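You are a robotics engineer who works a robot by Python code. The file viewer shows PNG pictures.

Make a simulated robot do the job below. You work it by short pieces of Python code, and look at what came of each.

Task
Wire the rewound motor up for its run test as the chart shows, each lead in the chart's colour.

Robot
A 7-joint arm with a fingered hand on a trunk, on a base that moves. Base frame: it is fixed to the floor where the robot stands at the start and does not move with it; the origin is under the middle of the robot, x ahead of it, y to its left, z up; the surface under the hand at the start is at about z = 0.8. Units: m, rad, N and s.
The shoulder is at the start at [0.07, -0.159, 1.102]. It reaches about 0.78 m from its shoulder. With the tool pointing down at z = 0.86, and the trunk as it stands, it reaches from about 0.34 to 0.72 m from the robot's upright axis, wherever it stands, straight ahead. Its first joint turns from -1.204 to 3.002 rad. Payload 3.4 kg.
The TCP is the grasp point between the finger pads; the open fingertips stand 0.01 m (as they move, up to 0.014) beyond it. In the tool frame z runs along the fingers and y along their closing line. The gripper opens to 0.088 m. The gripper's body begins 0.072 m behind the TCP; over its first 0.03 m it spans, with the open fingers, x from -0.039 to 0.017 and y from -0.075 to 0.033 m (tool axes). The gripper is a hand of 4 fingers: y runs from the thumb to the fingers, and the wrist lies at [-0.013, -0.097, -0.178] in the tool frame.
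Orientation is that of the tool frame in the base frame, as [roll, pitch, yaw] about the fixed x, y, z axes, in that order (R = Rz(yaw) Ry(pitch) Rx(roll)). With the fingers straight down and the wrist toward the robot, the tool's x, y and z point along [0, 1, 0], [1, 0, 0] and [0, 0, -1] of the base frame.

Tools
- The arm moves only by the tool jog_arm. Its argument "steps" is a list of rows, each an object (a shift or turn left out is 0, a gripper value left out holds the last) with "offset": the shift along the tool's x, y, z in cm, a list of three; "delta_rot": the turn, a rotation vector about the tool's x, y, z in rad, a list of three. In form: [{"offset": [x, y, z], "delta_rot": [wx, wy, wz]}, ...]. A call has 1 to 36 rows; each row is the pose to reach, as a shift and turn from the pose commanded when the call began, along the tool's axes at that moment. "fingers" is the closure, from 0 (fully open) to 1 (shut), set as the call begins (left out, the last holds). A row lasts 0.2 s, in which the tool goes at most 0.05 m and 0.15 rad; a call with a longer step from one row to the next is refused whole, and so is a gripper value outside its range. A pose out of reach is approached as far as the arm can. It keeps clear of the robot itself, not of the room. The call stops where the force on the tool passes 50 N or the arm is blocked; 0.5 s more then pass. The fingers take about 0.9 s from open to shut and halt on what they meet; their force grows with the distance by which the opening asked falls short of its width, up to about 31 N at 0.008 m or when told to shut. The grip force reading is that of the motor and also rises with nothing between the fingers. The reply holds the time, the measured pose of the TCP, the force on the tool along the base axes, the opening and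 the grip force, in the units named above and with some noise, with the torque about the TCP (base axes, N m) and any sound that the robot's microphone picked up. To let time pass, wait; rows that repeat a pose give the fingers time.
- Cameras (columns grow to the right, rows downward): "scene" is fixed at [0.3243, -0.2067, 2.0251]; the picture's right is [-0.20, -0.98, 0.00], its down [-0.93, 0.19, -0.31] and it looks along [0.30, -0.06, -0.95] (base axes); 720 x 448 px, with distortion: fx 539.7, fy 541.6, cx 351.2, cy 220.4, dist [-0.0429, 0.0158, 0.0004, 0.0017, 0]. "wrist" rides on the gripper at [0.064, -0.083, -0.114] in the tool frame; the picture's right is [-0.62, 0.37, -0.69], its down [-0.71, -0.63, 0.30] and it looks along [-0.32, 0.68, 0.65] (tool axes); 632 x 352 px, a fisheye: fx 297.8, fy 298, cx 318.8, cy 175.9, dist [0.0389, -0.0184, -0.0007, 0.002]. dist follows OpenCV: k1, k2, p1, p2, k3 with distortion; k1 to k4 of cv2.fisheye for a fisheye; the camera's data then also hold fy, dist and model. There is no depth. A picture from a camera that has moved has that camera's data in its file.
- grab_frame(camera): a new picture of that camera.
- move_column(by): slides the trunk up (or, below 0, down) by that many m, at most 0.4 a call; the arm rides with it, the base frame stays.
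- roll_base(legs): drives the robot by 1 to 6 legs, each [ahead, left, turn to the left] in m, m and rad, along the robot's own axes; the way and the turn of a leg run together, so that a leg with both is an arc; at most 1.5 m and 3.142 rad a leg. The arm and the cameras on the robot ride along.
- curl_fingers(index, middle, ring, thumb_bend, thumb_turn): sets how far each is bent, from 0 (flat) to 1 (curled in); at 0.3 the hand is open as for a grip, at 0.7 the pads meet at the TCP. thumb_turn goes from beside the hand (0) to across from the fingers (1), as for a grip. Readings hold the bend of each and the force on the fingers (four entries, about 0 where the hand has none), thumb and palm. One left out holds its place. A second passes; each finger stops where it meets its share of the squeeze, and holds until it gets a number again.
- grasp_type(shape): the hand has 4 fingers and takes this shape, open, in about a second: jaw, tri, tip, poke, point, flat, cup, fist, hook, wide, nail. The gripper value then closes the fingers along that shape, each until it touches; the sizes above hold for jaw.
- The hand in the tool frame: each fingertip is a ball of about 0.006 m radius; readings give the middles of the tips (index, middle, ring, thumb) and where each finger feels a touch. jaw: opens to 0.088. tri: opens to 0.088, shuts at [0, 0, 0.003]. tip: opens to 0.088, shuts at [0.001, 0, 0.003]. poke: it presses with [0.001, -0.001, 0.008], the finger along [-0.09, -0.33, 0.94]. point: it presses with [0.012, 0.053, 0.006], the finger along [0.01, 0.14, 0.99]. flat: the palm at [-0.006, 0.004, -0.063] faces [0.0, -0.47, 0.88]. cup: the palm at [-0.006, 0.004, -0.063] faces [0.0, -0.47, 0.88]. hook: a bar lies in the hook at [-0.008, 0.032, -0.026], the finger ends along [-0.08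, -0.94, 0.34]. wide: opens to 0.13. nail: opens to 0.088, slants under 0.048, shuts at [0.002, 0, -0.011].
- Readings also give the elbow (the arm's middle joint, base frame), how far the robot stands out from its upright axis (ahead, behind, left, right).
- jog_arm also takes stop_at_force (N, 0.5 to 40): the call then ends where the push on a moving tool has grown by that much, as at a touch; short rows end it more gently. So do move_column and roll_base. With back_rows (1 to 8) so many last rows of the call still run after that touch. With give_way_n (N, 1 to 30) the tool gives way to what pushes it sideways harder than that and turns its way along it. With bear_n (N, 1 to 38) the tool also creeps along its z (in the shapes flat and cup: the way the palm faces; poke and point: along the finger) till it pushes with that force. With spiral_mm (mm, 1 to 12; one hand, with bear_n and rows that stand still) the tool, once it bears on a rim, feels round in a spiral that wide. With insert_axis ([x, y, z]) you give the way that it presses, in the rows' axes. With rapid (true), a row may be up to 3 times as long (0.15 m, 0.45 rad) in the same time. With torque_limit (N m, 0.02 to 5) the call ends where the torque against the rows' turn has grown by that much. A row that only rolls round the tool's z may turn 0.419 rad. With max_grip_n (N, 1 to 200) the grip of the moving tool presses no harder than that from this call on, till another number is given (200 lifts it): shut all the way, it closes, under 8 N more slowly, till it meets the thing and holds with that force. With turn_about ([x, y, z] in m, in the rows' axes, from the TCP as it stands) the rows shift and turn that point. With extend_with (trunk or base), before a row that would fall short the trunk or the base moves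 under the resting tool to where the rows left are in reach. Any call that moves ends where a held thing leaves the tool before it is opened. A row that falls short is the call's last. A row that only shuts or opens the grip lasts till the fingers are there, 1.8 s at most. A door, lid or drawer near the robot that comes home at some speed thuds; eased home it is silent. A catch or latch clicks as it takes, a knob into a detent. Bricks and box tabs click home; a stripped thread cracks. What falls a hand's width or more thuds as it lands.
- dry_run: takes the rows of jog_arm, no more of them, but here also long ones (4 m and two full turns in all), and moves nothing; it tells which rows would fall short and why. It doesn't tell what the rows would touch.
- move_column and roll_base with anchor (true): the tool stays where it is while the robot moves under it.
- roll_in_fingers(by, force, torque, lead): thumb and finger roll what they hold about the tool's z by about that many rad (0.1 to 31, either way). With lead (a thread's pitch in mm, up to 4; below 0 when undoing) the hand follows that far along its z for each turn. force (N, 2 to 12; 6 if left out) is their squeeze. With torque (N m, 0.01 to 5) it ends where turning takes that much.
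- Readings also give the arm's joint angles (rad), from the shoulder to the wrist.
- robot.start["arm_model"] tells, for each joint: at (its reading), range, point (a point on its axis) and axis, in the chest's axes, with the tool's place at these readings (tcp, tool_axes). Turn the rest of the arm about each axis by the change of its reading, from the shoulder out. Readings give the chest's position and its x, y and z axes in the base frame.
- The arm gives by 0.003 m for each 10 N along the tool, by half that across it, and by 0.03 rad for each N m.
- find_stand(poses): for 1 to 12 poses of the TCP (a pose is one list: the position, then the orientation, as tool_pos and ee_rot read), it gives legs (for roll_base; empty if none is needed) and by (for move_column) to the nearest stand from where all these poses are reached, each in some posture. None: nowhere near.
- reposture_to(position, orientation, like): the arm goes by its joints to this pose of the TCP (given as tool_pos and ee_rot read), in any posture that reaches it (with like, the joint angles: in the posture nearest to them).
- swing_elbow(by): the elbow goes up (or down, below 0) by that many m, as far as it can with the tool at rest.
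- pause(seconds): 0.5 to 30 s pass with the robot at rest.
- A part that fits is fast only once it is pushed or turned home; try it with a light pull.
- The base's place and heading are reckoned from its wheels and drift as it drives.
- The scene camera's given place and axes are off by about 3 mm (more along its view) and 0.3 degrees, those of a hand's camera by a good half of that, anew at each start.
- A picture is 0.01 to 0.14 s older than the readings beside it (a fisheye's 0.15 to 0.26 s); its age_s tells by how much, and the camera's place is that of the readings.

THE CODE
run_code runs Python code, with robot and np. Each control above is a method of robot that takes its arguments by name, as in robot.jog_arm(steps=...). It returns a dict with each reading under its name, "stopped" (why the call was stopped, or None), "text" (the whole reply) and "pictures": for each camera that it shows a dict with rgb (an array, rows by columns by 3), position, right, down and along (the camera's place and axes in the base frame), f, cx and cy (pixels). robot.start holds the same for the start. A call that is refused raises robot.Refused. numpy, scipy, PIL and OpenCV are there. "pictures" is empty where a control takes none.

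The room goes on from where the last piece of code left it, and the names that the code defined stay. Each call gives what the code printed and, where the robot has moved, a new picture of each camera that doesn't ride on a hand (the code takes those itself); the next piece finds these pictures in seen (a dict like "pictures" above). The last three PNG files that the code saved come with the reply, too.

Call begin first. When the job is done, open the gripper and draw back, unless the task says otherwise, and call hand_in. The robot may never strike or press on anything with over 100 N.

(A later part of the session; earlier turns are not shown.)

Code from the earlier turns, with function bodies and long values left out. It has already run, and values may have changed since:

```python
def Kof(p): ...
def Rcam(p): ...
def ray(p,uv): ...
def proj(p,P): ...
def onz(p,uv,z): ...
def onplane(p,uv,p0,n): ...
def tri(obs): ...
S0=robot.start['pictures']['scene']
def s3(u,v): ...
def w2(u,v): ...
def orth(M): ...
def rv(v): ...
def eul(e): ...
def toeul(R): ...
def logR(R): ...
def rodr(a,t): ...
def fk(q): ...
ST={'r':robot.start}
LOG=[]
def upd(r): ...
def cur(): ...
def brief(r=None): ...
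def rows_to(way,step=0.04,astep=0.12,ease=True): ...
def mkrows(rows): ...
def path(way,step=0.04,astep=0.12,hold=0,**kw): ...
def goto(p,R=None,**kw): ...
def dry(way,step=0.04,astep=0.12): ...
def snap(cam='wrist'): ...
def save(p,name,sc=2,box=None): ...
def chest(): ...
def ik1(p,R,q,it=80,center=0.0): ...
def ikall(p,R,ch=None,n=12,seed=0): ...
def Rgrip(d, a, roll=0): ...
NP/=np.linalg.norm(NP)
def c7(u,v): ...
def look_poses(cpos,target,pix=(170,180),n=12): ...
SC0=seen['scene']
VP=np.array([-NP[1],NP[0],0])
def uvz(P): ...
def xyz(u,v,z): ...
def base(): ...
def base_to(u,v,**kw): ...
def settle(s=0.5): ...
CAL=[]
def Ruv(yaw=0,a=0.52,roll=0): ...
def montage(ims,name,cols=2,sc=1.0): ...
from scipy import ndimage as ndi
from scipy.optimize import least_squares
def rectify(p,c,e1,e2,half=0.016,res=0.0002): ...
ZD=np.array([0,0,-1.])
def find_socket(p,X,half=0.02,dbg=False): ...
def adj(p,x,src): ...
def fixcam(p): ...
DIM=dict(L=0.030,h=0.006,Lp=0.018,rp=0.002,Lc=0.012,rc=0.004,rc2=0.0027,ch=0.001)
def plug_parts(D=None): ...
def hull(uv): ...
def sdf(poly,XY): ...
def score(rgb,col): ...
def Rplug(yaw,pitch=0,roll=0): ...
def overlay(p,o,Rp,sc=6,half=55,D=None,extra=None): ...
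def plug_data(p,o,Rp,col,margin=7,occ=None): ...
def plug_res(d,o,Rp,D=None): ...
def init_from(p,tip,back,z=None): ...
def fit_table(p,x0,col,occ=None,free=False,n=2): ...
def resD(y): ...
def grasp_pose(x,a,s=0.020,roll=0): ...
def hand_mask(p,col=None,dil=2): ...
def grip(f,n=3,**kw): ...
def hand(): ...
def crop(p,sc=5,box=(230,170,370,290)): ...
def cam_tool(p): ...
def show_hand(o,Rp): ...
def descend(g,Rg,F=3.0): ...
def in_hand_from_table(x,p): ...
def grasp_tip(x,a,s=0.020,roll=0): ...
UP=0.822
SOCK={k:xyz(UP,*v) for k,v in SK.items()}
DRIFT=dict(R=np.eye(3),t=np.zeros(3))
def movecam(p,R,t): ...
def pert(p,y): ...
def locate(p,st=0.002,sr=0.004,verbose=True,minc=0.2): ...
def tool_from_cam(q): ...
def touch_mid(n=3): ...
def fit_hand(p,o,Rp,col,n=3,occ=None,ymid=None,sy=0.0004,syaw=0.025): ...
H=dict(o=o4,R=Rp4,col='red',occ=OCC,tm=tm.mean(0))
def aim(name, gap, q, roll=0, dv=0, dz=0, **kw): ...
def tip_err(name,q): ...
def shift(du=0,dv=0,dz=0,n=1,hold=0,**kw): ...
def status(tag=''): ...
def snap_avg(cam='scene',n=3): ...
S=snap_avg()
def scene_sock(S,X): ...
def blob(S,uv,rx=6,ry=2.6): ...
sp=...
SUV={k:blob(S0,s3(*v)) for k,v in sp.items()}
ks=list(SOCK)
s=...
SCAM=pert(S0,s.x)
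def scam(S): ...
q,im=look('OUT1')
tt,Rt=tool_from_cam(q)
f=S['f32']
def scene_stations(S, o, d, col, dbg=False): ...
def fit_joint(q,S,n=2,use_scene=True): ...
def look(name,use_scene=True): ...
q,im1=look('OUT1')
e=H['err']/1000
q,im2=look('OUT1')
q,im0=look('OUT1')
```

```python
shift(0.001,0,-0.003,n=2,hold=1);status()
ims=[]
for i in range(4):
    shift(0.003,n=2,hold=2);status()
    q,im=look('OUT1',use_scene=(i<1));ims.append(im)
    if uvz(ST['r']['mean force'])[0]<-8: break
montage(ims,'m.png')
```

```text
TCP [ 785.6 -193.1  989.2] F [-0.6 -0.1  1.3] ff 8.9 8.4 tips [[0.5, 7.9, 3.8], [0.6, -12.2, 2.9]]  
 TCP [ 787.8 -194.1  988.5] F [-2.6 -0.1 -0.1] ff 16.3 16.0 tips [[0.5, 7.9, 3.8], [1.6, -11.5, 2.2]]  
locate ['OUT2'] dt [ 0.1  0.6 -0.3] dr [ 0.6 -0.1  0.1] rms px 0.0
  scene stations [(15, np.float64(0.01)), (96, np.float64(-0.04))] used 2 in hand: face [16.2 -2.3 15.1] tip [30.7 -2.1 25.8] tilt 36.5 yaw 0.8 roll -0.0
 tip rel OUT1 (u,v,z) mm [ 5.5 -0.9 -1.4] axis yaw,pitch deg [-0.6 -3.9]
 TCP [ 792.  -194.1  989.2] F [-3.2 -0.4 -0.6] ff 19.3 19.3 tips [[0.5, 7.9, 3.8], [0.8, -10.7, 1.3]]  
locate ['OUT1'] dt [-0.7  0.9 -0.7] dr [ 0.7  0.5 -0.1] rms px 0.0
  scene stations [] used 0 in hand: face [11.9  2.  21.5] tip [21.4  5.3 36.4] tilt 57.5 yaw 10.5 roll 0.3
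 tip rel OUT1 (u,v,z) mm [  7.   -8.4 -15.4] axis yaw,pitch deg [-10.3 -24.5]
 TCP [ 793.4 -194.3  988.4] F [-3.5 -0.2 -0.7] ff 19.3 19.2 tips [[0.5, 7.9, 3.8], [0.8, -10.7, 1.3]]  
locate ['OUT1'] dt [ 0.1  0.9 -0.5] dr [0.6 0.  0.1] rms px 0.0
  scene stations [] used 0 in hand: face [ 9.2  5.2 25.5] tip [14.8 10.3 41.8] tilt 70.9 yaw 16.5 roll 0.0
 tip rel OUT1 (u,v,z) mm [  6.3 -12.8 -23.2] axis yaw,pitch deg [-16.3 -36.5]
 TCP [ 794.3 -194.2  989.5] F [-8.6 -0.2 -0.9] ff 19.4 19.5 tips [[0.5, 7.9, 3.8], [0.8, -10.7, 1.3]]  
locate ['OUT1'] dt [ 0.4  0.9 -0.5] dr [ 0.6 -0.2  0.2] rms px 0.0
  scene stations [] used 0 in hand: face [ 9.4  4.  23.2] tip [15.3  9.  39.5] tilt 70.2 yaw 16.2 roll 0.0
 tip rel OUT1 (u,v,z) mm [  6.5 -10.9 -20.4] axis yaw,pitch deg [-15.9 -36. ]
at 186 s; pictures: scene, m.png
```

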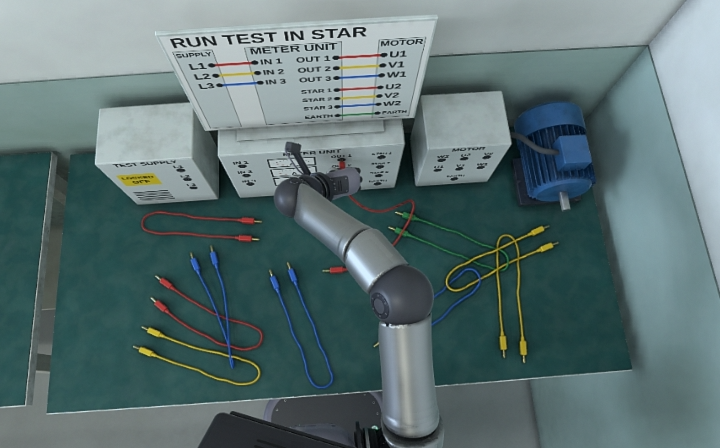

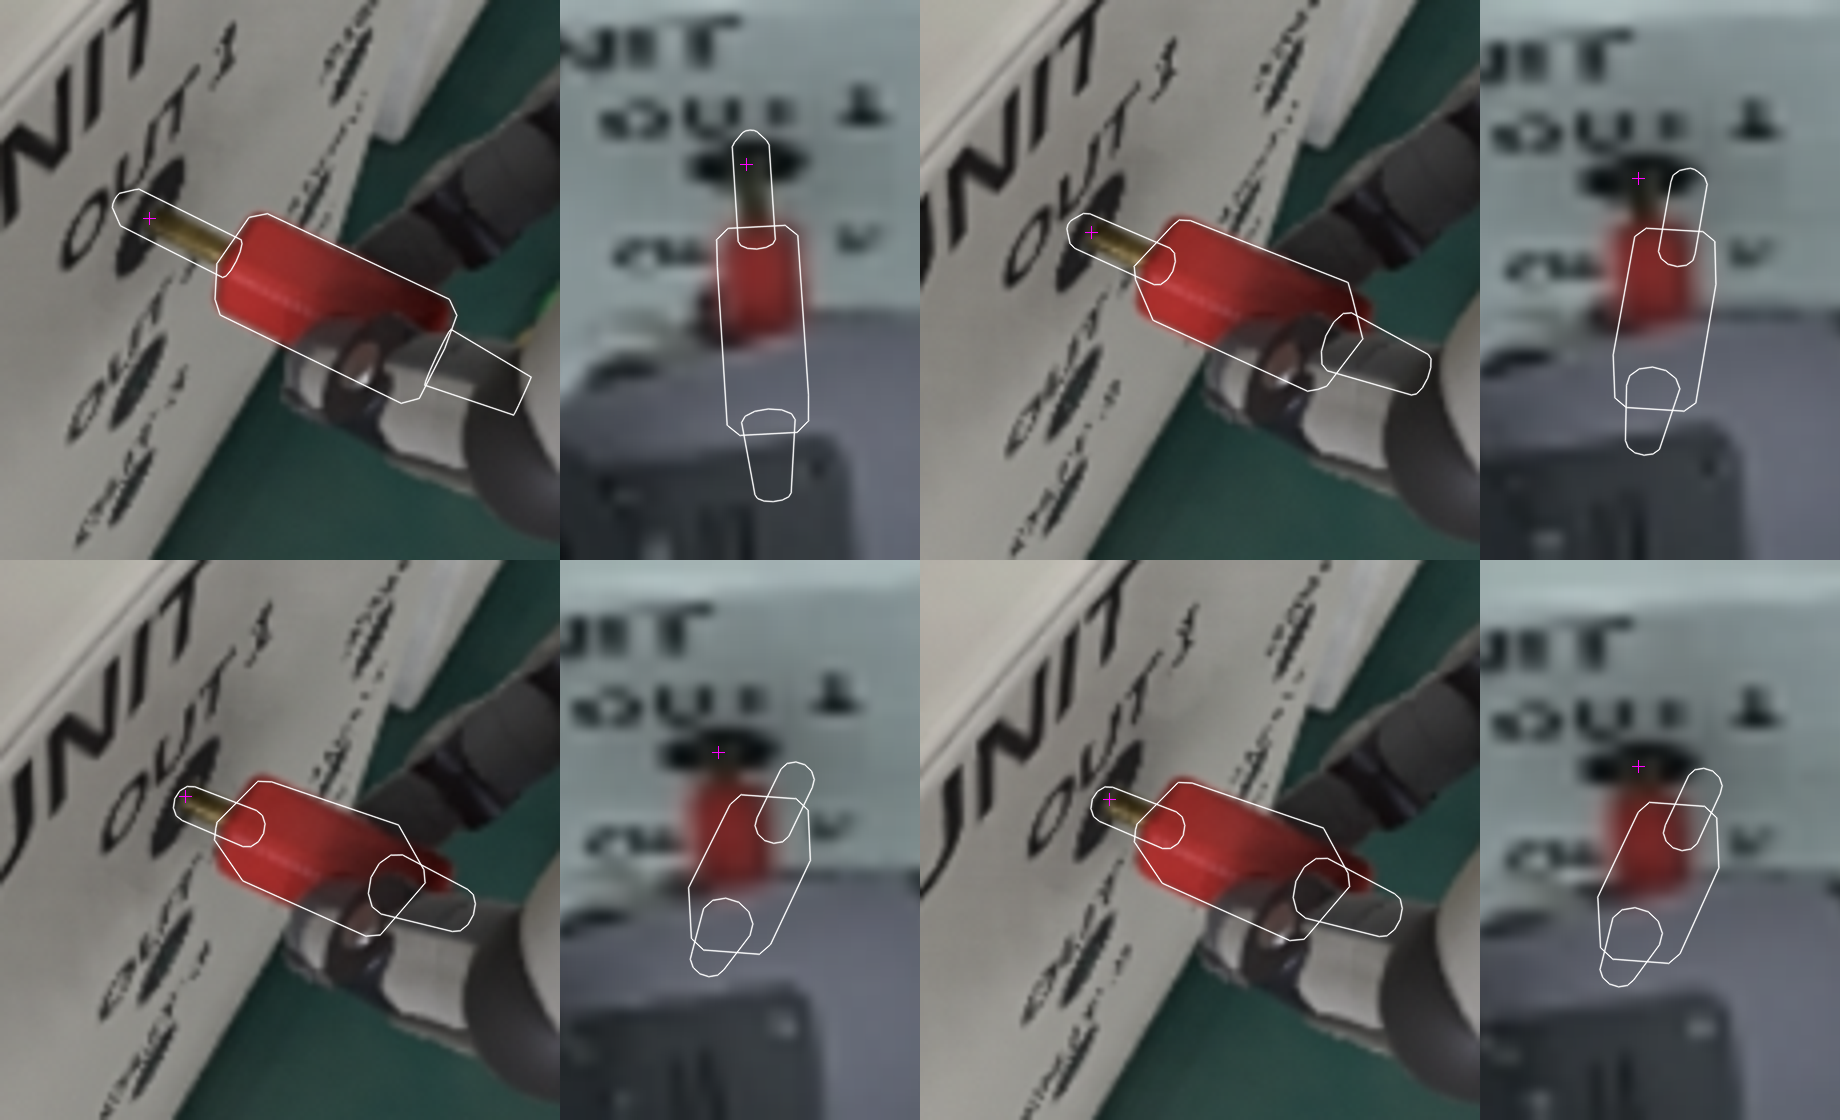

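```python
print([ (l['moment'],l['contact_force']) for l in LOG[-6:]])
p=snap_avg('wrist',2)
def ideal(name,depth,roll=0): return SOCK[name]-NP*(0.018-depth),rv(NP*roll)@np.c_[NP,VP,[0,0,1.]]
q=movecam(fixcam(p),DRIFT['R'],DRIFT['t']);q=pert(q,np.r_[0.0004,0.0009,-0.0005,0.0006,0,0.0002])
o,Rp=ideal('OUT1',0.012)
montage([overlay(q,o,Rp,sc=7,half=60,extra=[SOCK['OUT1']])],'m.png',1)
save(p,'w1.png')
```

```text
[([0.02, 0.02, 0.0], [-3.2, 0.1, -0.1]), ([0.05, 0.02, 0.01], [-3.4, 0.7, -0.5]), ([0.03, -0.01, 0.01], [-4.3, 0.2, -0.8]), ([0.02, -0.02, -0.03], [-3.8, 0.1, -0.9]), ([0.0, -0.02, 0.0], [-8.2, 1.9, -1.1]), ([0.0, 0.02, -0.06], [-8.2, 0.3, -0.7])]
at 186 s; pictures: m.png, w1.png
```

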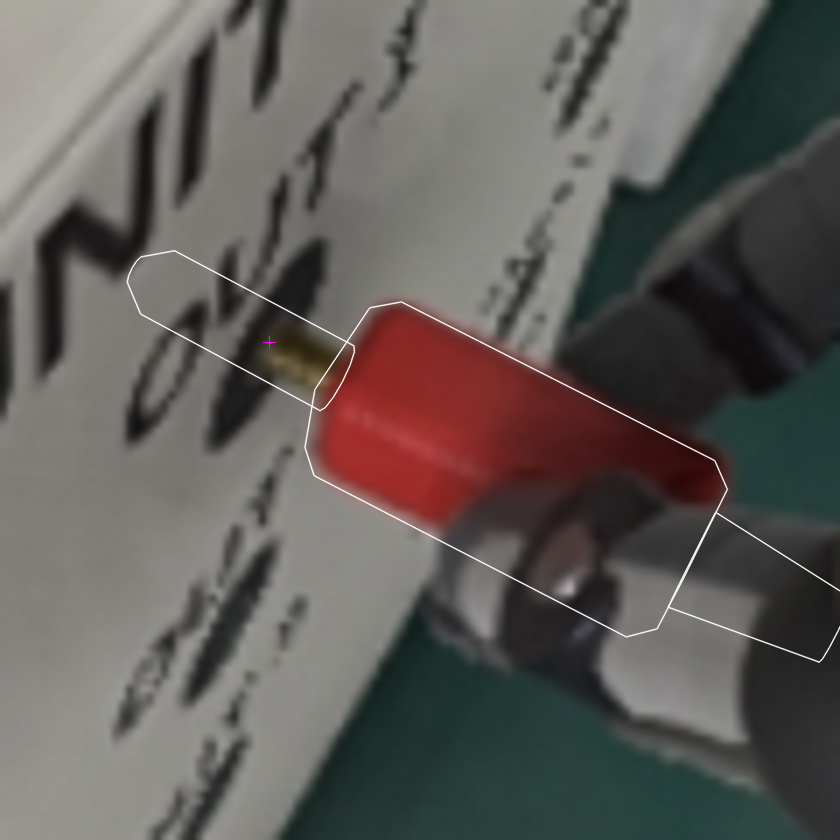

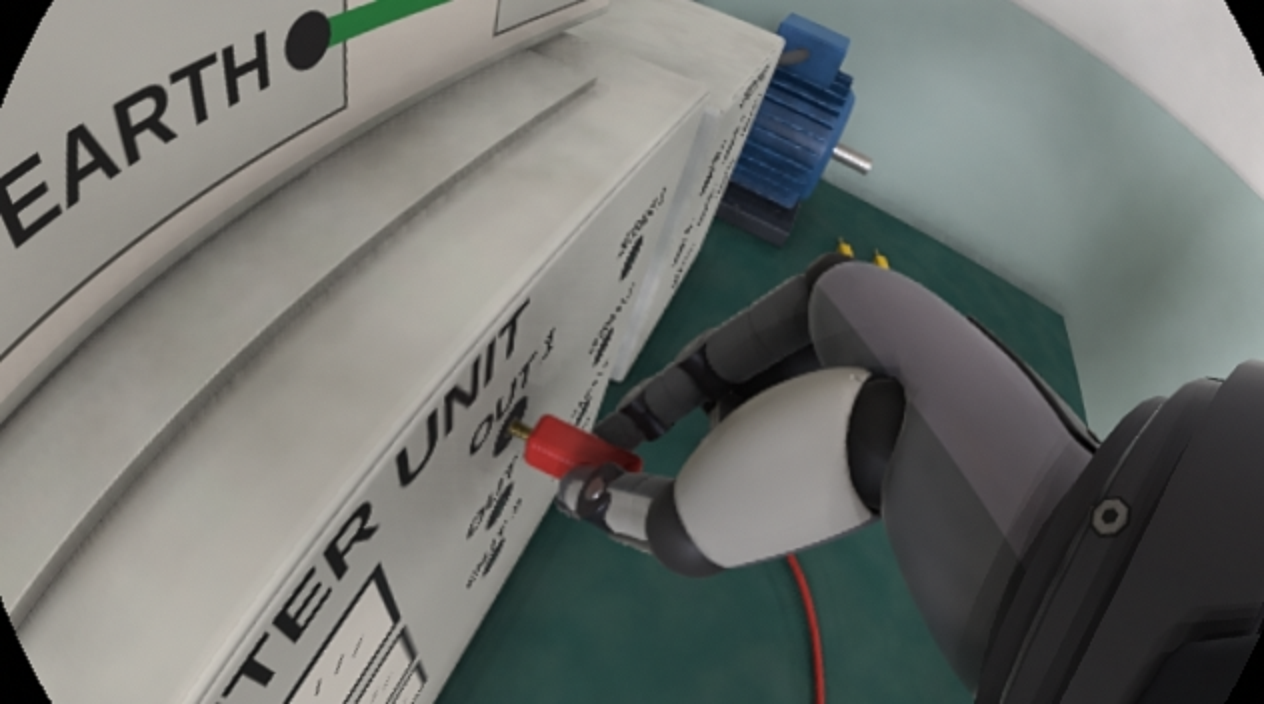

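```python
ims=[]
for i in range(6):
    shift(0.0015,n=1,hold=2);status()
    ims.append(crop(snap(),4,(230,180,340,260)))
    if uvz(ST['r']['mean force'])[0]<-14: break
montage(ims,'m.png',3);print(ST['r']['text'])
```

```text
TCP [ 796.  -193.9  990.3] F [-9.8 -0.  -0.7] ff 19.5 19.5 tips [[0.5, 7.9, 3.8], [0.8, -10.7, 1.3]]  
 TCP [ 795.4 -192.7  990.1] F [-11.6   0.5  -1.5] ff 19.6 19.8 tips [[0.5, 7.9, 3.8], [-0.3, -10.9, 1.8]]  
 TCP [ 796.9 -194.   989.7] F [-12.6   0.1  -1.1] ff 19.5 19.8 tips [[0.5, 7.9, 3.8], [-0.3, -10.9, 1.8]]  
 TCP [ 800.8 -192.2  988.3] F [-10.4  -0.   -0.5] ff 19.4 19.4 tips [[0.5, 7.9, 3.8], [1.1, -10.2, 1.9]]  ['heard: snap']
 TCP [ 801.1 -192.4  988.2] F [-10.4   1.1  -0.9] ff 19.0 20.0 tips [[0.5, 7.9, 3.8], [1.1, -10.2, 1.9]]  
 TCP [ 801.  -192.4  988.2] F [-12.4   1.3  -1.7] ff 18.6 19.9 tips [[0.5, 7.9, 3.8], [1.1, -10.2, 1.9]]  
t: 190.3
tool_pos: [0.7704, -0.2918, 0.9882]
ee_rot: [-3.137, -0.565, -0.124]
contact_force: [-12.6, 2.9, -0.7]
mean force: [-12.17, 2.81, -1.69]
moment: [0.01, -0.01, 0.01]
opening: 0.0047
gripper_force: 20.1
shape: tip
bend: [0.68, 1.0, 1.0, 0.65, 1.0]
finger forces: [18.6, 0.1, 0.0, 0.1, 19.9, 0.0]
fingertips: [[0.0005, 0.0079, 0.0038], [-0.0066, -0.0023, -0.0501], [-0.021, -0.0046, -0.0554], [0.0011, -0.0102, 0.0019]]
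touch: [[0.0005, 0.0046, 0.0021], -, -, [0.0009, -0.0078, 0.0021]]
joint angles: [2.241, 0.04, 0.604, 1.375, 1.696, 1.267, -0.323]
elbow: [0.4445, -0.3098, 1.2569]
joints allow a turn about the tool's z of: [4.189, -5.236]
trunk travel left (down, up): [-0.724, 0.116]
robot x, y, heading: [0.1666, -0.1194, -0.122]
stands out: [0.636, 0.25, 0.242, 0.252]
chest position: [0.1616, -0.1193, 1.1012]
chest axes: [[0.9918, -0.1278, 0.0018], [0.1278, 0.9918, 0.0004], [-0.0018, -0.0002, 1.0]]
at 190 s; pictures: scene, m.png
```

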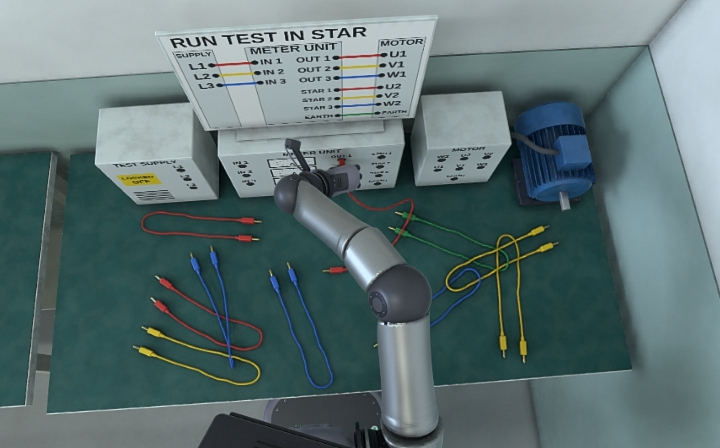

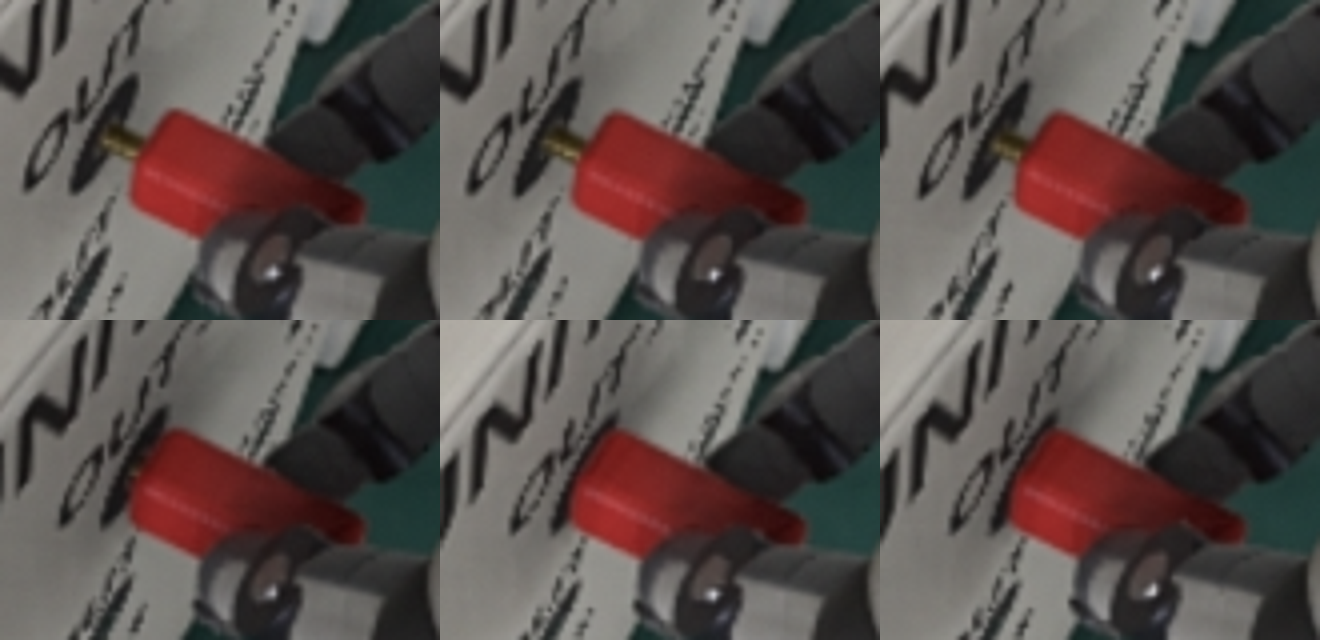

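```python
for i in range(8):
    shift(-0.003 if i<6 else -0.006,n=2,hold=1);status()
p=snap();shift(-0.03,n=3,hold=1);status()
montage([crop(p,4),crop(snap(),4)],'m.png')
```

```text
TCP [ 800.6 -192.4  988.1] F [-10.1   0.8  -1.1] ff 18.5 19.6 tips [[0.5, 7.9, 3.8], [2.6, -10.9, 2.1]]  
 TCP [ 800.9 -192.6  989.5] F [-5.7  0.6  0.2] ff 18.2 19.0 tips [[0.5, 7.9, 3.8], [3.5, -10.8, 2.9]]  
 TCP [ 798.5 -194.   987.9] F [2.9 0.5 0.6] ff 8.2 8.9 tips [[0.5, 7.9, 3.8], [3.6, -13.0, 3.0]]  
 TCP [ 797.6 -194.5  986.7] F [ 7.   2.3 -0.4] ff 17.5 19.3 tips [[0.6, 5.7, 3.2], [2.6, -12.1, 3.4]]  
 TCP [ 795.3 -192.9  988.4] F [ 7.1  1.8 -0.5] ff 17.7 18.8 tips [[0.6, 5.7, 3.2], [2.6, -12.1, 3.4]]  
 TCP [ 788.7 -195.   987.7] F [2.1 1.1 0.9] ff 18.9 19.8 tips [[0.6, 5.7, 3.2], [2.7, -12.1, 3.0]]  
 TCP [ 784.3 -194.2  989.7] F [-0.6 -0.7 -0.5] ff 8.9 8.4 tips [[1.6, 7.5, 4.5], [-0.2, -11.8, 1.6]]  ['heard: pop']
 TCP [ 776.7 -193.7  988. ] F [0.1 0.1 0.8] ff 8.5 8.5 tips [[1.6, 7.5, 4.5], [0.5, -12.7, 1.4]]  
 TCP [ 746.7 -195.   988.8] F [-0.8 -1.1  0.8] ff 8.6 8.6 tips [[1.6, 7.5, 4.5], [0.5, -12.7, 1.4]]
at 200 s; pictures: scene, m.png
```

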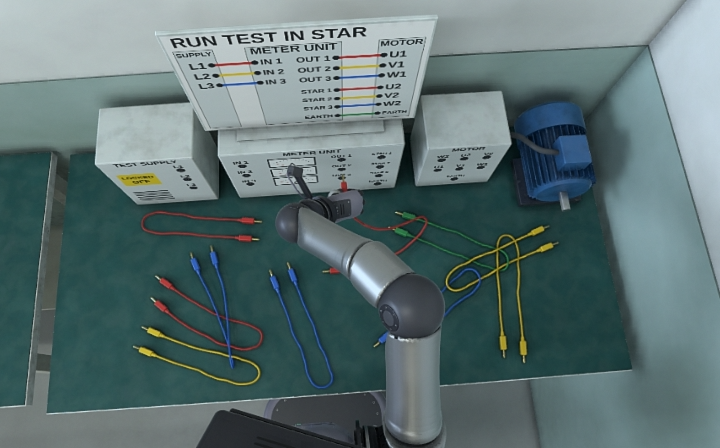

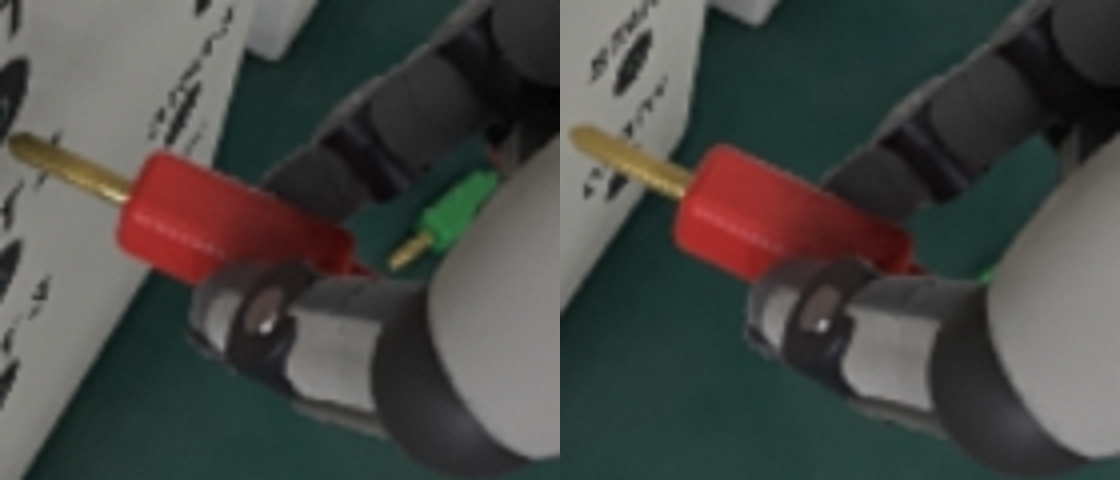

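```python
r=path([(xyz(0.66,-0.19,0.96),Ruv(0,0.6)),(xyz(0.56,-0.17,0.90),Ruv(0.3,0.6))],step=0.015,hold=2);brief();hand()
save(snap(),'w1.png')
```

```text
t 203.6 stop None pos [0.5352, -0.2389, 0.9001] rot [3.141, -0.598, 0.179] F [0.3, 0.6, -0.5] open 0.0064 gf 9.0 q [ 2.48 -0.04  0.68  2.48  1.32  1.18  0.61]
open 0.0064 gf 9.0 ff [8.4, 0.0, 0.0, 0.0, 8.5, 0.1] tips [[1.6, 7.5, 4.5], [-6.6, -2.3, -50.1], [2.7, -12.7, 1.7]] touch [[0.0014, 0.0046, 0.0032], None, None, [0.0016, -0.0079, 0.0031]] F [0.0, -0.01, -0.33]
at 204 s; pictures: scene, w1.png
```

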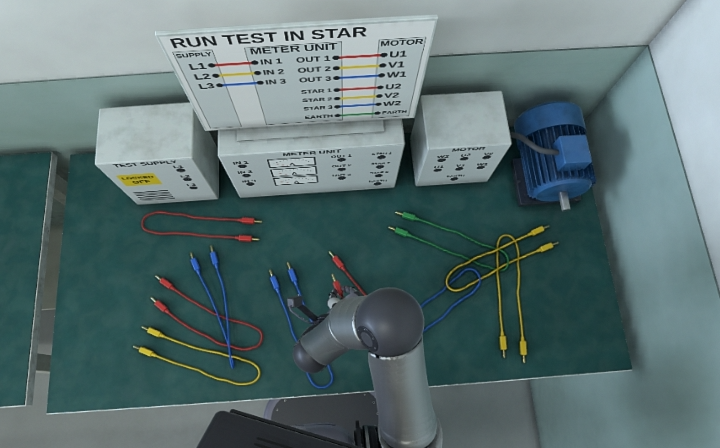

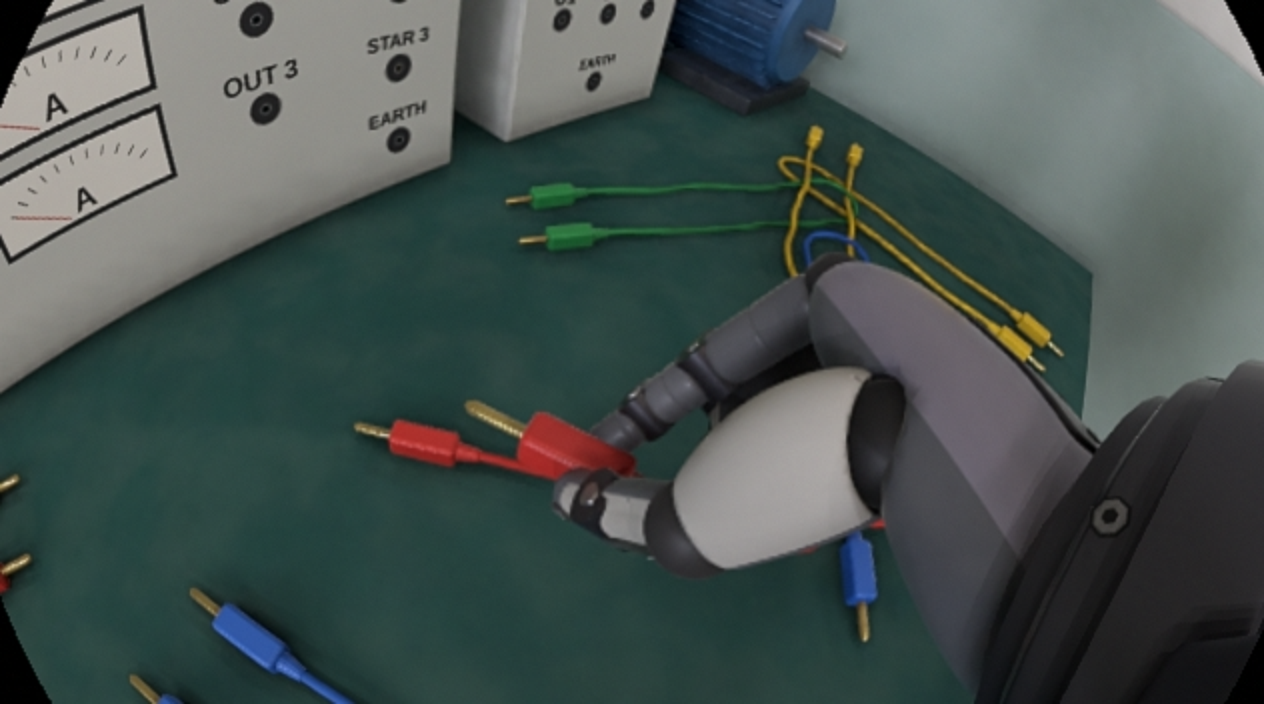

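```python
r=path([(xyz(0.58,-0.15,0.84),Ruv(0.1,0.6)),(xyz(0.58,-0.15,0.814),Ruv(0.1,0.6))],step=0.008,hold=1);hand()
r=grip(0.66,4);hand()
r=goto(xyz(0.58,-0.15,0.87),step=0.015)
r=goto(xyz(0.70,-0.30,0.87),Ruv(1.0,0.6),hold=1);settle();brief()
pg=fixcam(snap());save(pg,'w1.png')
```

```text
open 0.0063 gf 9.4 ff [8.7, 0.0, 0.1, 0.0, 8.6, 0.0] tips [[1.6, 7.5, 4.5], [-6.6, -2.3, -50.1], [1.3, -13.1, 2.3]] touch [[0.001, 0.0043, 0.0026], None, None, [0.0008, -0.008, 0.003]] F [1.4, 0.0, -0.1]
open 0.027 gf 0.2 ff [0.0, 0.1, 0.0, 0.0, 0.1, 0.1] tips [[0.3, 21.6, 4.4], [-7.2, -3.6, -40.4], [0.1, -21.7, 3.3]] touch None F [-0.1, -0.01, 0.02]
t 212.8 stop None pos [0.6557, -0.3862, 0.8712] rot [3.138, -0.6, 0.866] F [-0.5, -0.9, 0.7] open 0.0269 gf 0.2 q [ 2.44  0.57  0.01  2.11 -0.05  0.5   0.28]
at 213 s; pictures: scene, w1.png
```

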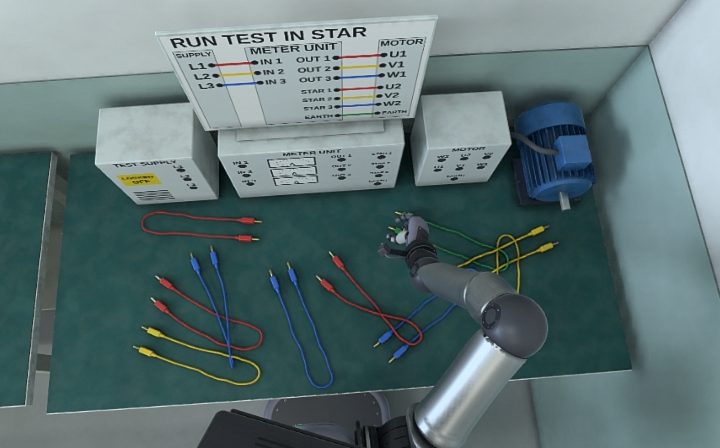

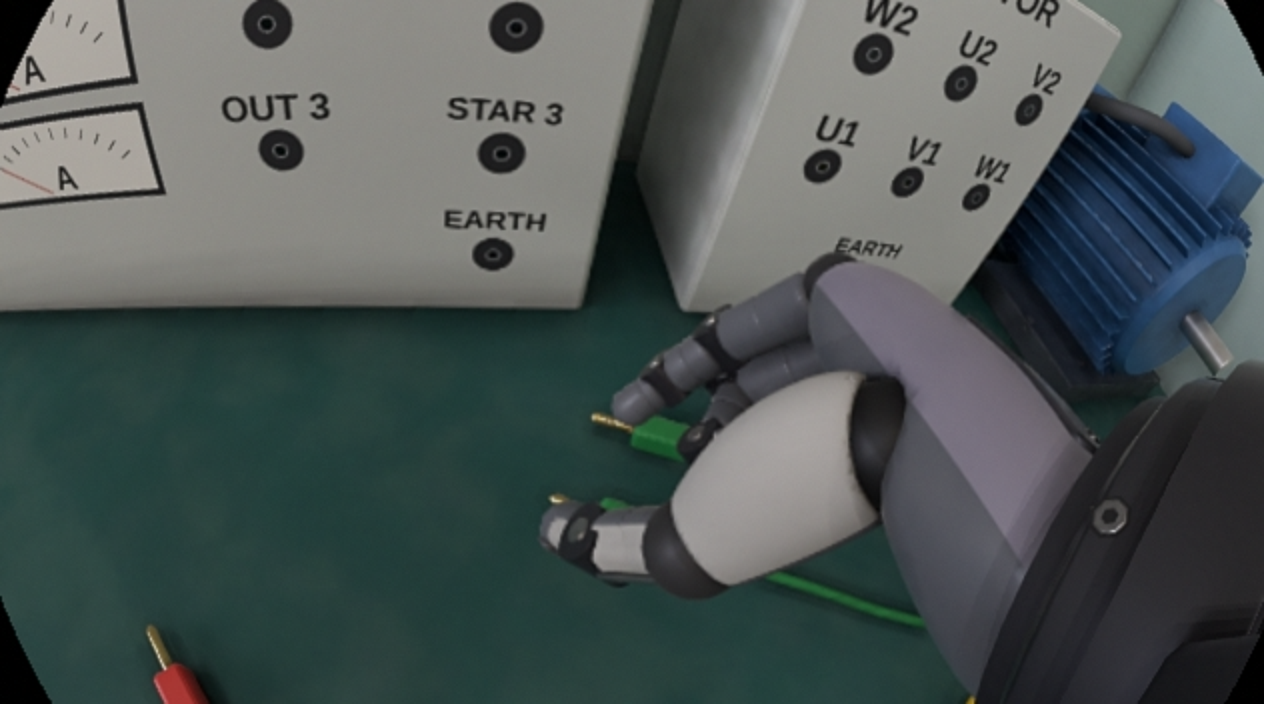

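```python
def ff_sum(): return sum(ST['r']['finger forces'][:5])
def hover(x,col,a=0.62,s=0.019,h=0.022,f=0.66,pre=None,roll=0):
    g,Rg=grasp_tip(x,a,s,roll)
    way=(pre or [])+[(g+[0,0,h+0.02],Rg),(g+[0,0,h],Rg)]
    r=path(way,step=0.03,hold=1,fingers=f);settle()
    p=fixcam(snap()); x2,e=fit_table(p,x,col,occ=hand_mask(p),n=4)
    print('hover fit shift mm',np.round((x2-x)[:2]*1000,1),'deg',round(np.degrees(x2[3]-x[3]),1),'rms',round(e,3),'pose err',np.round((cur()[0]-g-[0,0,h])*1000,1))
    return x2,overlay(p,x2[:3],Rplug(x2[3]),sc=5)
def take(x,col,a=0.62,s=0.019,f=0.74,lift=0.025,roll=0):
    g,Rg=grasp_tip(x,a,s,roll)
    r=goto(g+[0,0,0.008],Rg,hold=1,fingers=f)
    # centre once more by the picture
    settle();p=fixcam(snap()); x,e=fit_table(p,x,col,occ=hand_mask(p),n=2)
    g,Rg=grasp_tip(x,a,s,roll); tt,Rt=tool_from_cam(p); t0,R0=cur()
    r=goto(t0+(g+[0,0,0.002]-tt),Rg,hold=1)
    for i in range(10):
        if ff_sum()>0.45: break
        shift(dz=-0.0008,hold=1)
    print('down',i,'TCP-g',np.round((cur()[0]-g)*1000,1),'ff',ST['r']['finger forces'])
    if ff_sum()>1.5: shift(dz=0.0007,hold=1)
    p1=fixcam(snap());x,e=fit_table(p1,x,col,occ=hand_mask(p1),n=2)
    o,Rp=in_hand_from_table(x,p1);show_hand(o,Rp)
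    r=grip(1.0,8,max_grip_n=8);r=grip(1.0,4,max_grip_n=20);hand()
    r=goto(cur()[0]+[0,0,lift],step=0.008,hold=1);tm=touch_mid(2).mean(0);hand()
    p=snap();occ=hand_mask(p)
    o,Rp,e=fit_hand(cam_tool(p),o,Rp,col,occ=occ,ymid=tm);show_hand(o,Rp)
    H.update(o=o,R=Rp,col=col,occ=occ,tm=tm)
    return overlay(cam_tool(p),o,Rp,sc=5)
xg=init_from(fixcam(CAL[5]),(170,269),(217,283));print(uvz(xg[:3]),xg[3])
xg,im=hover(xg,'green');save(im,'m.png',1)
```

```text
[ 0.7135 -0.3108  0.8061] 1.0746658856101348
hover fit shift mm [0.2 0.3] deg -6.1 rms 0.118 pose err [ 0.3 -1.9  0.7]
at 214 s; pictures: scene, m.png
```

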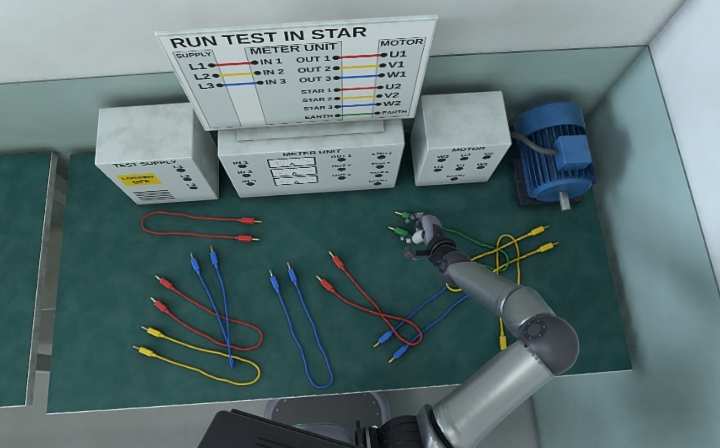

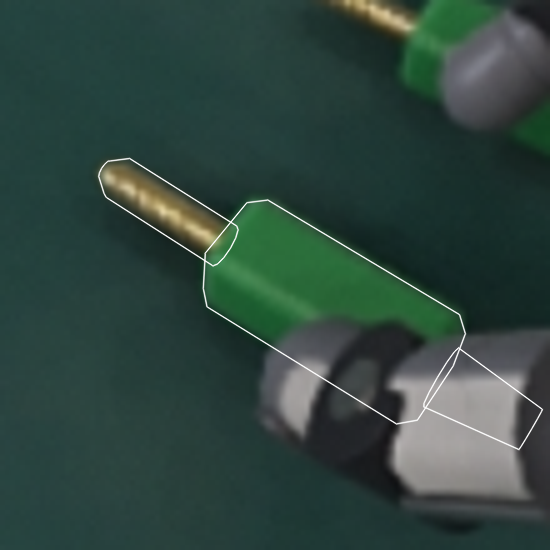

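```python
def brief(r=None):
    r=r or ST['r']
    print('t',r['t'],r['stopped'] or '','uvz',np.round(uvz(r['tool_pos']),4),'F',r['contact_force'],'open',r['opening'],'gf',r['gripper_force'],'q',np.round(r['joint angles'],2),'elbow',np.round(uvz(r['elbow']),2))
brief()
im=take(xg,'green');brief()
for i in range(3):
    shift(0,0.035,0.005,n=4,hold=1);status()
save(im,'m.png',1)
```

```text
t 214.4  uvz [ 0.7064 -0.3323  0.8324] F [0.5, 0.1, 0.3] open 0.0269 gf 0.1 q [ 2.27  0.92  0.14  1.89 -0.48  0.25  0.21] elbow [ 0.4  -0.48  1.19]
down 2 TCP-g [-0.4 -0.7  1.8] ff [0.0, 0.0, 0.0, 0.1, 1.3, 0.1]
in hand: face [14.   0.2 16. ] tip [28.6  0.1 26.5] tilt 35.6 yaw -0.2 roll 0.1
open 0.0069 gf 9.2 ff [8.5, 0.2, 0.0, 0.1, 8.6, 0.0] tips [[0.9, 10.0, 4.1], [-7.0, -1.5, -49.0], [0.7, -9.2, 2.3]] touch [[0.0009, 0.0068, 0.0028], None, None, [0.001, -0.0046, 0.0035]] F [-0.05, -0.11, 0.32]
open 0.0073 gf 9.1 ff [8.9, 0.1, 0.0, 0.1, 8.9, 0.0] tips [[1.0, 9.6, 3.6], [-7.0, -1.5, -49.0], [1.5, -9.3, 1.9]] touch [[0.0009, 0.0059, 0.003], None, None, [0.0009, -0.006, 0.0032]] F [-0.27, 0.23, -0.19]
in hand: face [14.7  0.1 15. ] tip [29.3  0.4 25.5] tilt 35.8 yaw 0.8 roll -0.1
t 222.9  uvz [ 0.704  -0.3293  0.8359] F [0.6, 0.3, -0.4] open 0.0073 gf 9.1 q [ 2.31  0.8   0.06  1.96 -0.3   0.4   0.23] elbow [ 0.41 -0.45  1.22]
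 TCP [ 704.2 -292.5  839.9] F [-0.5 -0.1 -0.1] ff 8.9 9.0 tips [[1.0, 9.6, 3.6], [1.5, -9.3, 1.9]]  
 TCP [ 703.4 -258.9  843.4] F [-0.2 -0.4 -0.5] ff 8.8 9.0 tips [[1.0, 9.6, 3.6], [1.5, -9.3, 1.9]]  
 TCP [ 703.3 -223.2  850.5] F [ 1.1 -0.3  0. ] ff 9.1 8.8 tips [[1.0, 9.6, 3.6], [1.5, -9.3, 1.9]]
at 227 s; pictures: scene, m.png
```

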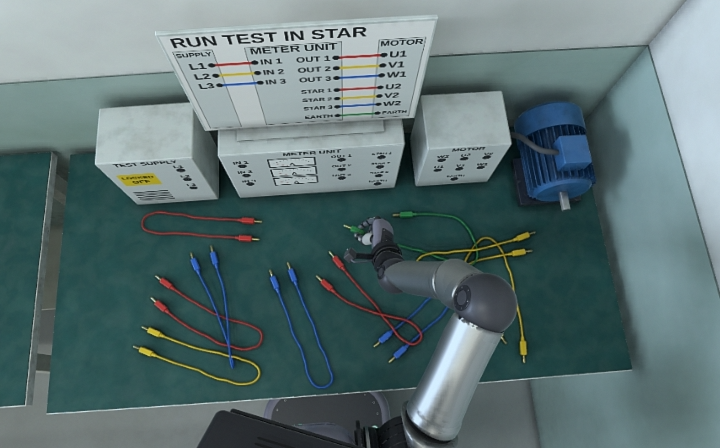

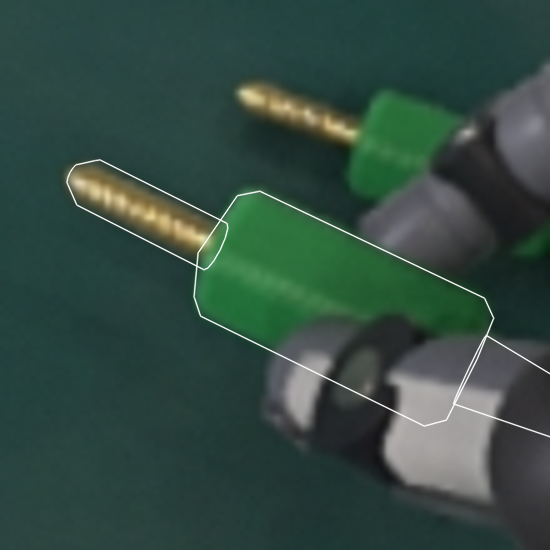

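```python
def visD(q,o,Rp):
    tt,Rt=tool_from_cam(q); gap=(UP-(tt+Rt@o)@NP)/max((Rt@Rp[:,0])@NP,0.5)
    D=dict(DIM); D['Lp']=float(np.clip(gap+0.0008,0.003,DIM['Lp'])); return D,gap
def fit_joint(q,S,n=2,use_scene=True,quiet=False):
    p=cam_tool(q); tt,Rt=tool_from_cam(q); o,Rp=H['o'],H['R']; st=[]
    for it in range(n):
        D,gap=visD(q,o,Rp)
        d=plug_data(p,o,Rp,H['col'],occ=H['occ'])
        if gap<0.021:   # the tip is over the black ring: leave it out
            a=proj(p,o+min(gap-0.004,0.014)*Rp[:,0]);b=proj(p,o); t=(a-b)/max(np.linalg.norm(a-b),1e-6)
            d['near']&=((d['XY']-a)@t<0)
        if use_scene: nrm,st=scene_stations(S,tt+Rt@o,Rt@Rp[:,0],H['col'])
        good=[s for s,thr in zip(st,(7,20)) if s[2]>thr and abs(s[3])<2.5 and s[0]<gap-0.002]
        def f(y):
            oo,RR=o+y[:3],Rp@rv(y[3:]); r=plug_res(d,oo,RR)*0.7
            k=(H['tm']-oo)@RR[:,0]
            pr=[RR[1,0]/(0.06 if len(good)==2 else 0.03),RR[1,2]/0.05,((oo+k*RR[:,0])[1]-H['tm'][1])/0.0005]
            for s in good: pr.append((proj(SCAM,tt+Rt@(oo+s[0]*RR[:,0]))@nrm-s[1])/0.08)
            return np.r_[r,np.repeat(pr,64)/8]
        s=least_squares(f,np.zeros(6),x_scale=[.001]*3+[.05]*3,loss='soft_l1',f_scale=0.3)
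        o,Rp=o+s.x[:3],Rp@rv(s.x[3:])
    H['o'],H['R']=o,Rp;H['nst']=len(good)
    if not quiet: print('  scene',[(round(s[2]),float(round(s[3],2))) for s in st],'used',len(good),end=' ');show_hand(o,Rp)
def tip_err(name,q):
    tt,Rt=tool_from_cam(q); d=Rt@H['R'][:,0]; tip=tt+Rt@H['o']+0.018*d
    e=uvz(tip-SOCK[name])*1000
    if e[0]>0: e[1:]-=e[0]*uvz(d)[1:]
    H['ang']=np.array([np.arcsin(d@VP),np.arcsin(d[2])])
    print('  tip rel',name,'(u,v,z) mm',np.round(e,1),'yaw,pitch deg',np.round(np.degrees(H['ang']),1)); return e
BIAS=np.array([-0.3,-0.5])
def pre_pose(name,gap,roll=0):
    q=movecam(fixcam(snap()),DRIFT['R'],DRIFT['t']); return aim(name,gap,q,roll)
def align(name,roll=0,first=0.012,tol=0.55,nmax=4):
    ims=[]
    q,im=look(name)
    goto(*aim(name,first,q,roll),step=0.012,hold=1)
    q,im=look(name);ims.append(im)
    if np.abs(H['ang']).max()>0.025: goto(*aim(name,0.005,q,roll,BIAS[0]/1000,BIAS[1]/1000),step=0.004,hold=1)
    else:
        e=H['err']; shift((-e[0]-5)/1000,(BIAS[0]-e[1])/1000,(BIAS[1]-e[2])/1000,n=2,hold=1)
    for i in range(nmax):
        q,im=look(name); e=H['err']; lat=e[1:]-BIAS
        if np.linalg.norm(lat)<tol*(1+0.3*i) and e[0]>-4.2: break
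        if i==nmax-1: break
        shift(max(-e[0]-3,0.4)/1000,-lat[0]/1000,-lat[1]/1000,hold=1)
    ims.append(im); return ims
P,R=pre_pose('EARTH',0.03);print(uvz(P),dry([(P+[0,0,0.02],R),(P,R)]))
r=path([(P+[0,0,0.02],R),(P,R)],step=0.02,astep=0.08,hold=1);brief()
ims=align('EARTH');montage(ims,'m.png')
```

```text
[ 0.7532 -0.2752  0.8384] every row is in reach
fingertips at the last pose, as now bent (base frame): [[0.715, -0.378, 0.836], [0.679, -0.362, 0.874], [0.665, -0.359, 0.87], [0.716, -0.358, 0.837]]
t 230.9  uvz [ 0.7542 -0.276   0.8379] F [0.3, 0.0, -0.3] open 0.0069 gf 9.1 q [2.1  0.05 0.3  1.71 1.34 0.96 0.24] elbow [ 0.5  -0.26  1.22]
locate ['OUT3', 'STAR3', 'EARTH', 'U1', 'MEARTH'] dt [ 0.7  1.5 -0.8] dr [-2.1  1.9  0.5] rms px 0.08
  scene [(37, -0.03), (38, 0.02)] used 2 in hand: face [14.8 -0.5 14.7] tip [29.9 -0.7 24.5] tilt 32.8 yaw -0.9 roll 0.2
  tip rel EARTH (u,v,z) mm [-29.7   1.2  -0.7] yaw,pitch deg [1.6 2.5]
locate ['OUT3', 'STAR3', 'EARTH', 'U1'] dt [ 0.6  1.  -0.4] dr [-0.7  1.4  1.3] rms px 0.05
  scene [(30, -0.0), (35, -0.03)] used 2 in hand: face [15.3 -0.8 14.2] tip [30.5 -1.1 24. ] tilt 32.7 yaw -0.7 roll 0.3
  tip rel EARTH (u,v,z) mm [-12.5   0.4   0.7] yaw,pitch deg [0.1 0.5]
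locate ['OUT3', 'STAR3', 'EARTH', 'U1'] dt [ 0.1  1.4 -0.5] dr [-1.3  1.1  1.2] rms px 0.07
  scene [(21, -0.02), (41, -0.0)] used 2 in hand: face [15.4 -1.1 14.3] tip [30.7 -1.9 23.7] tilt 31.6 yaw -2.4 roll 0.4
  tip rel EARTH (u,v,z) mm [-4.3  1.2  0.1] yaw,pitch deg [1.8 1.6]
locate ['OUT3', 'STAR3', 'EARTH', 'U1'] dt [ 0.4  1.2 -0.5] dr [-0.8  0.8  1.5] rms px 0.06
  scene [(20, -0.01), (39, -0.02)] used 2 in hand: face [15.4 -1.  14.3] tip [30.9 -1.8 23.5] tilt 31.0 yaw -2.4 roll 0.4
  tip rel EARTH (u,v,z) mm [-3.4 -0.8 -0.5] yaw,pitch deg [1.8 2.2]
at 237 s; pictures: scene, m.png
```

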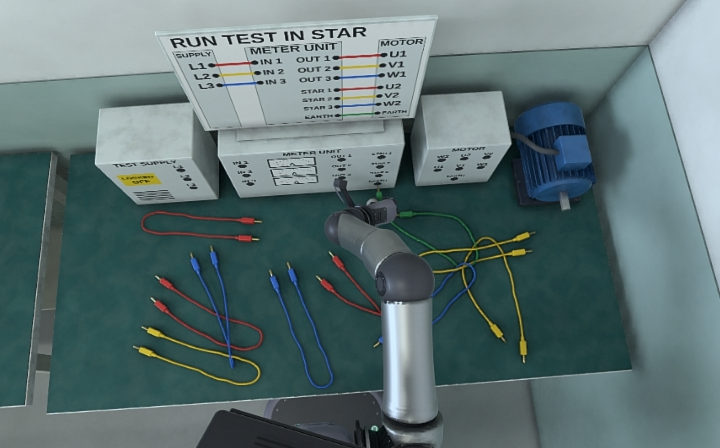

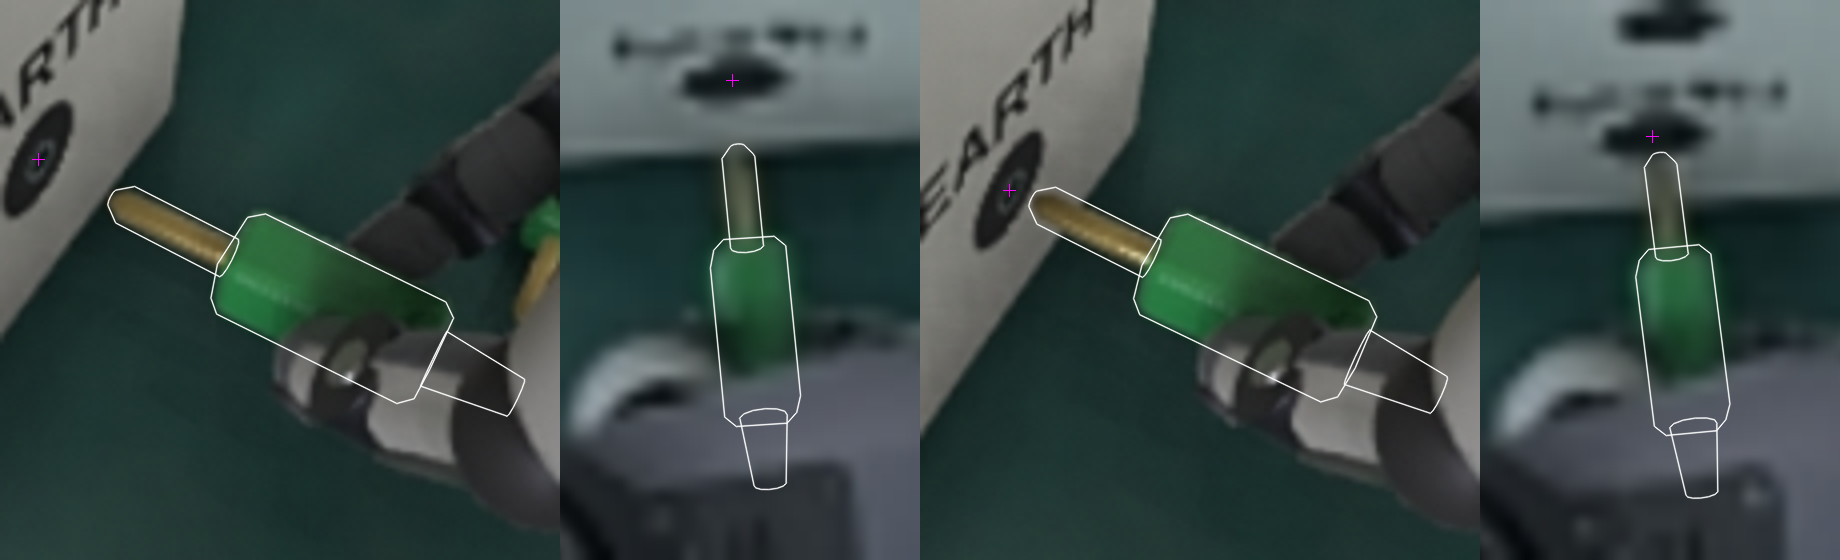

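```python
def heard(r=None):
    r=r or ST['r']; return ' '.join(l for l in r['text'].split('\n') if l.startswith('heard'))
def Fu(): 
    r=ST['r']; return uvz(np.array(r.get('mean force') or r['contact_force']))[0]
def enter(name,depth=3.5):
    e=H['err']; lat=np.clip(e[1:]-BIAS,-0.8,0.8)*0.6
    shift((-e[0]+depth)/1000,-lat[0]/1000,-lat[1]/1000,n=4,hold=2);status('enter')
    F=Fu(); q,im=look(name); e=H['err']
    ok=e[0]>1.8 and np.linalg.norm(e[1:]-BIAS)<1.8
    print('IN' if ok else 'NOT SURE'); return ok,im
def push_home(name):
    a=H['ang']; lev=np.clip(0.034*a,-0.004,0.004); d0=H['err'][0]
    shift(0.002,lev[0],lev[1],n=2,hold=0)
    shift((10-d0-2+2)/1000,n=3,hold=2);status('mid')
    snapped=False;k=0
    for i in range(12):
        r=shift(0.002,hold=2); h=heard(); F=Fu()
        print('  push',i,round(F,1),round(uvz(r['tool_pos'])[0]*1000,1),h,np.round(r['moment'],2))
        if 'snap' in h: snapped=True
        if snapped:
            k+=1
            if k>=2 and F<-11.5 or k>=4: break
        if F<-17: break
    p=snap(); im=crop(p,4,(220,150,360,290))
    return snapped,im
def unload():
    for i in range(6):
        F=Fu()
        if F>-1.0: break
        shift(max(F*0.0006,-0.006) if F<-3 else -0.0012,hold=2)
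    status('unloaded')
ok,im1=enter('EARTH');ims=[im1]
if ok:
    sn,im2=push_home('EARTH');ims.append(im2)
    if sn: unload()
montage(ims,'m.png')
```

```text
enter TCP [ 786.2 -277.2  840.1] F [-0.3 -0.8  0. ] ff 9.1 8.5 tips [[0.8, 9.2, 2.8], [1.5, -9.3, 1.9]]  
locate ['OUT3', 'STAR3'] dt [ 0.4  0.7 -1. ] dr [-0.1  0.1  1.5] rms px 0.01
  scene [(12, 0.02), (37, -0.05)] used 2 in hand: face [15.4 -1.  14.2] tip [30.7 -1.4 23.8] tilt 31.9 yaw -1.3 roll 0.3
  tip rel EARTH (u,v,z) mm [ 3.8 -0.3 -0.1] yaw,pitch deg [0.7 1.3]
IN
mid TCP [ 793.4 -277.8  839.4] F [-4.5 -0.8 -0.4] ff 18.7 18.0 tips [[1.0, 8.2, 3.4], [-1.2, -10.1, 1.7]]  
  push 0 -4.9 794.5  [0.   0.04 0.02]
  push 1 -6.3 797.2  [ 0.01  0.03 -0.02]
  push 2 -8.9 797.6  [ 0.01  0.04 -0.01]
  push 3 -11.2 797.0  [0.01 0.02 0.01]
  push 4 -13.0 798.5  [-0.01  0.04  0.  ]
  push 5 -12.3 802.7 heard: snap [0.03 0.02 0.03]
  push 6 -13.6 803.2  [-0.04  0.05 -0.04]
unloaded TCP [ 801.6 -275.8  838.3] F [-0.3  1.4 -1.2] ff 17.5 18.6 tips [[1.0, 8.2, 3.4], [3.5, -10.0, 2.5]]
at 248 s; pictures: scene, m.png
```

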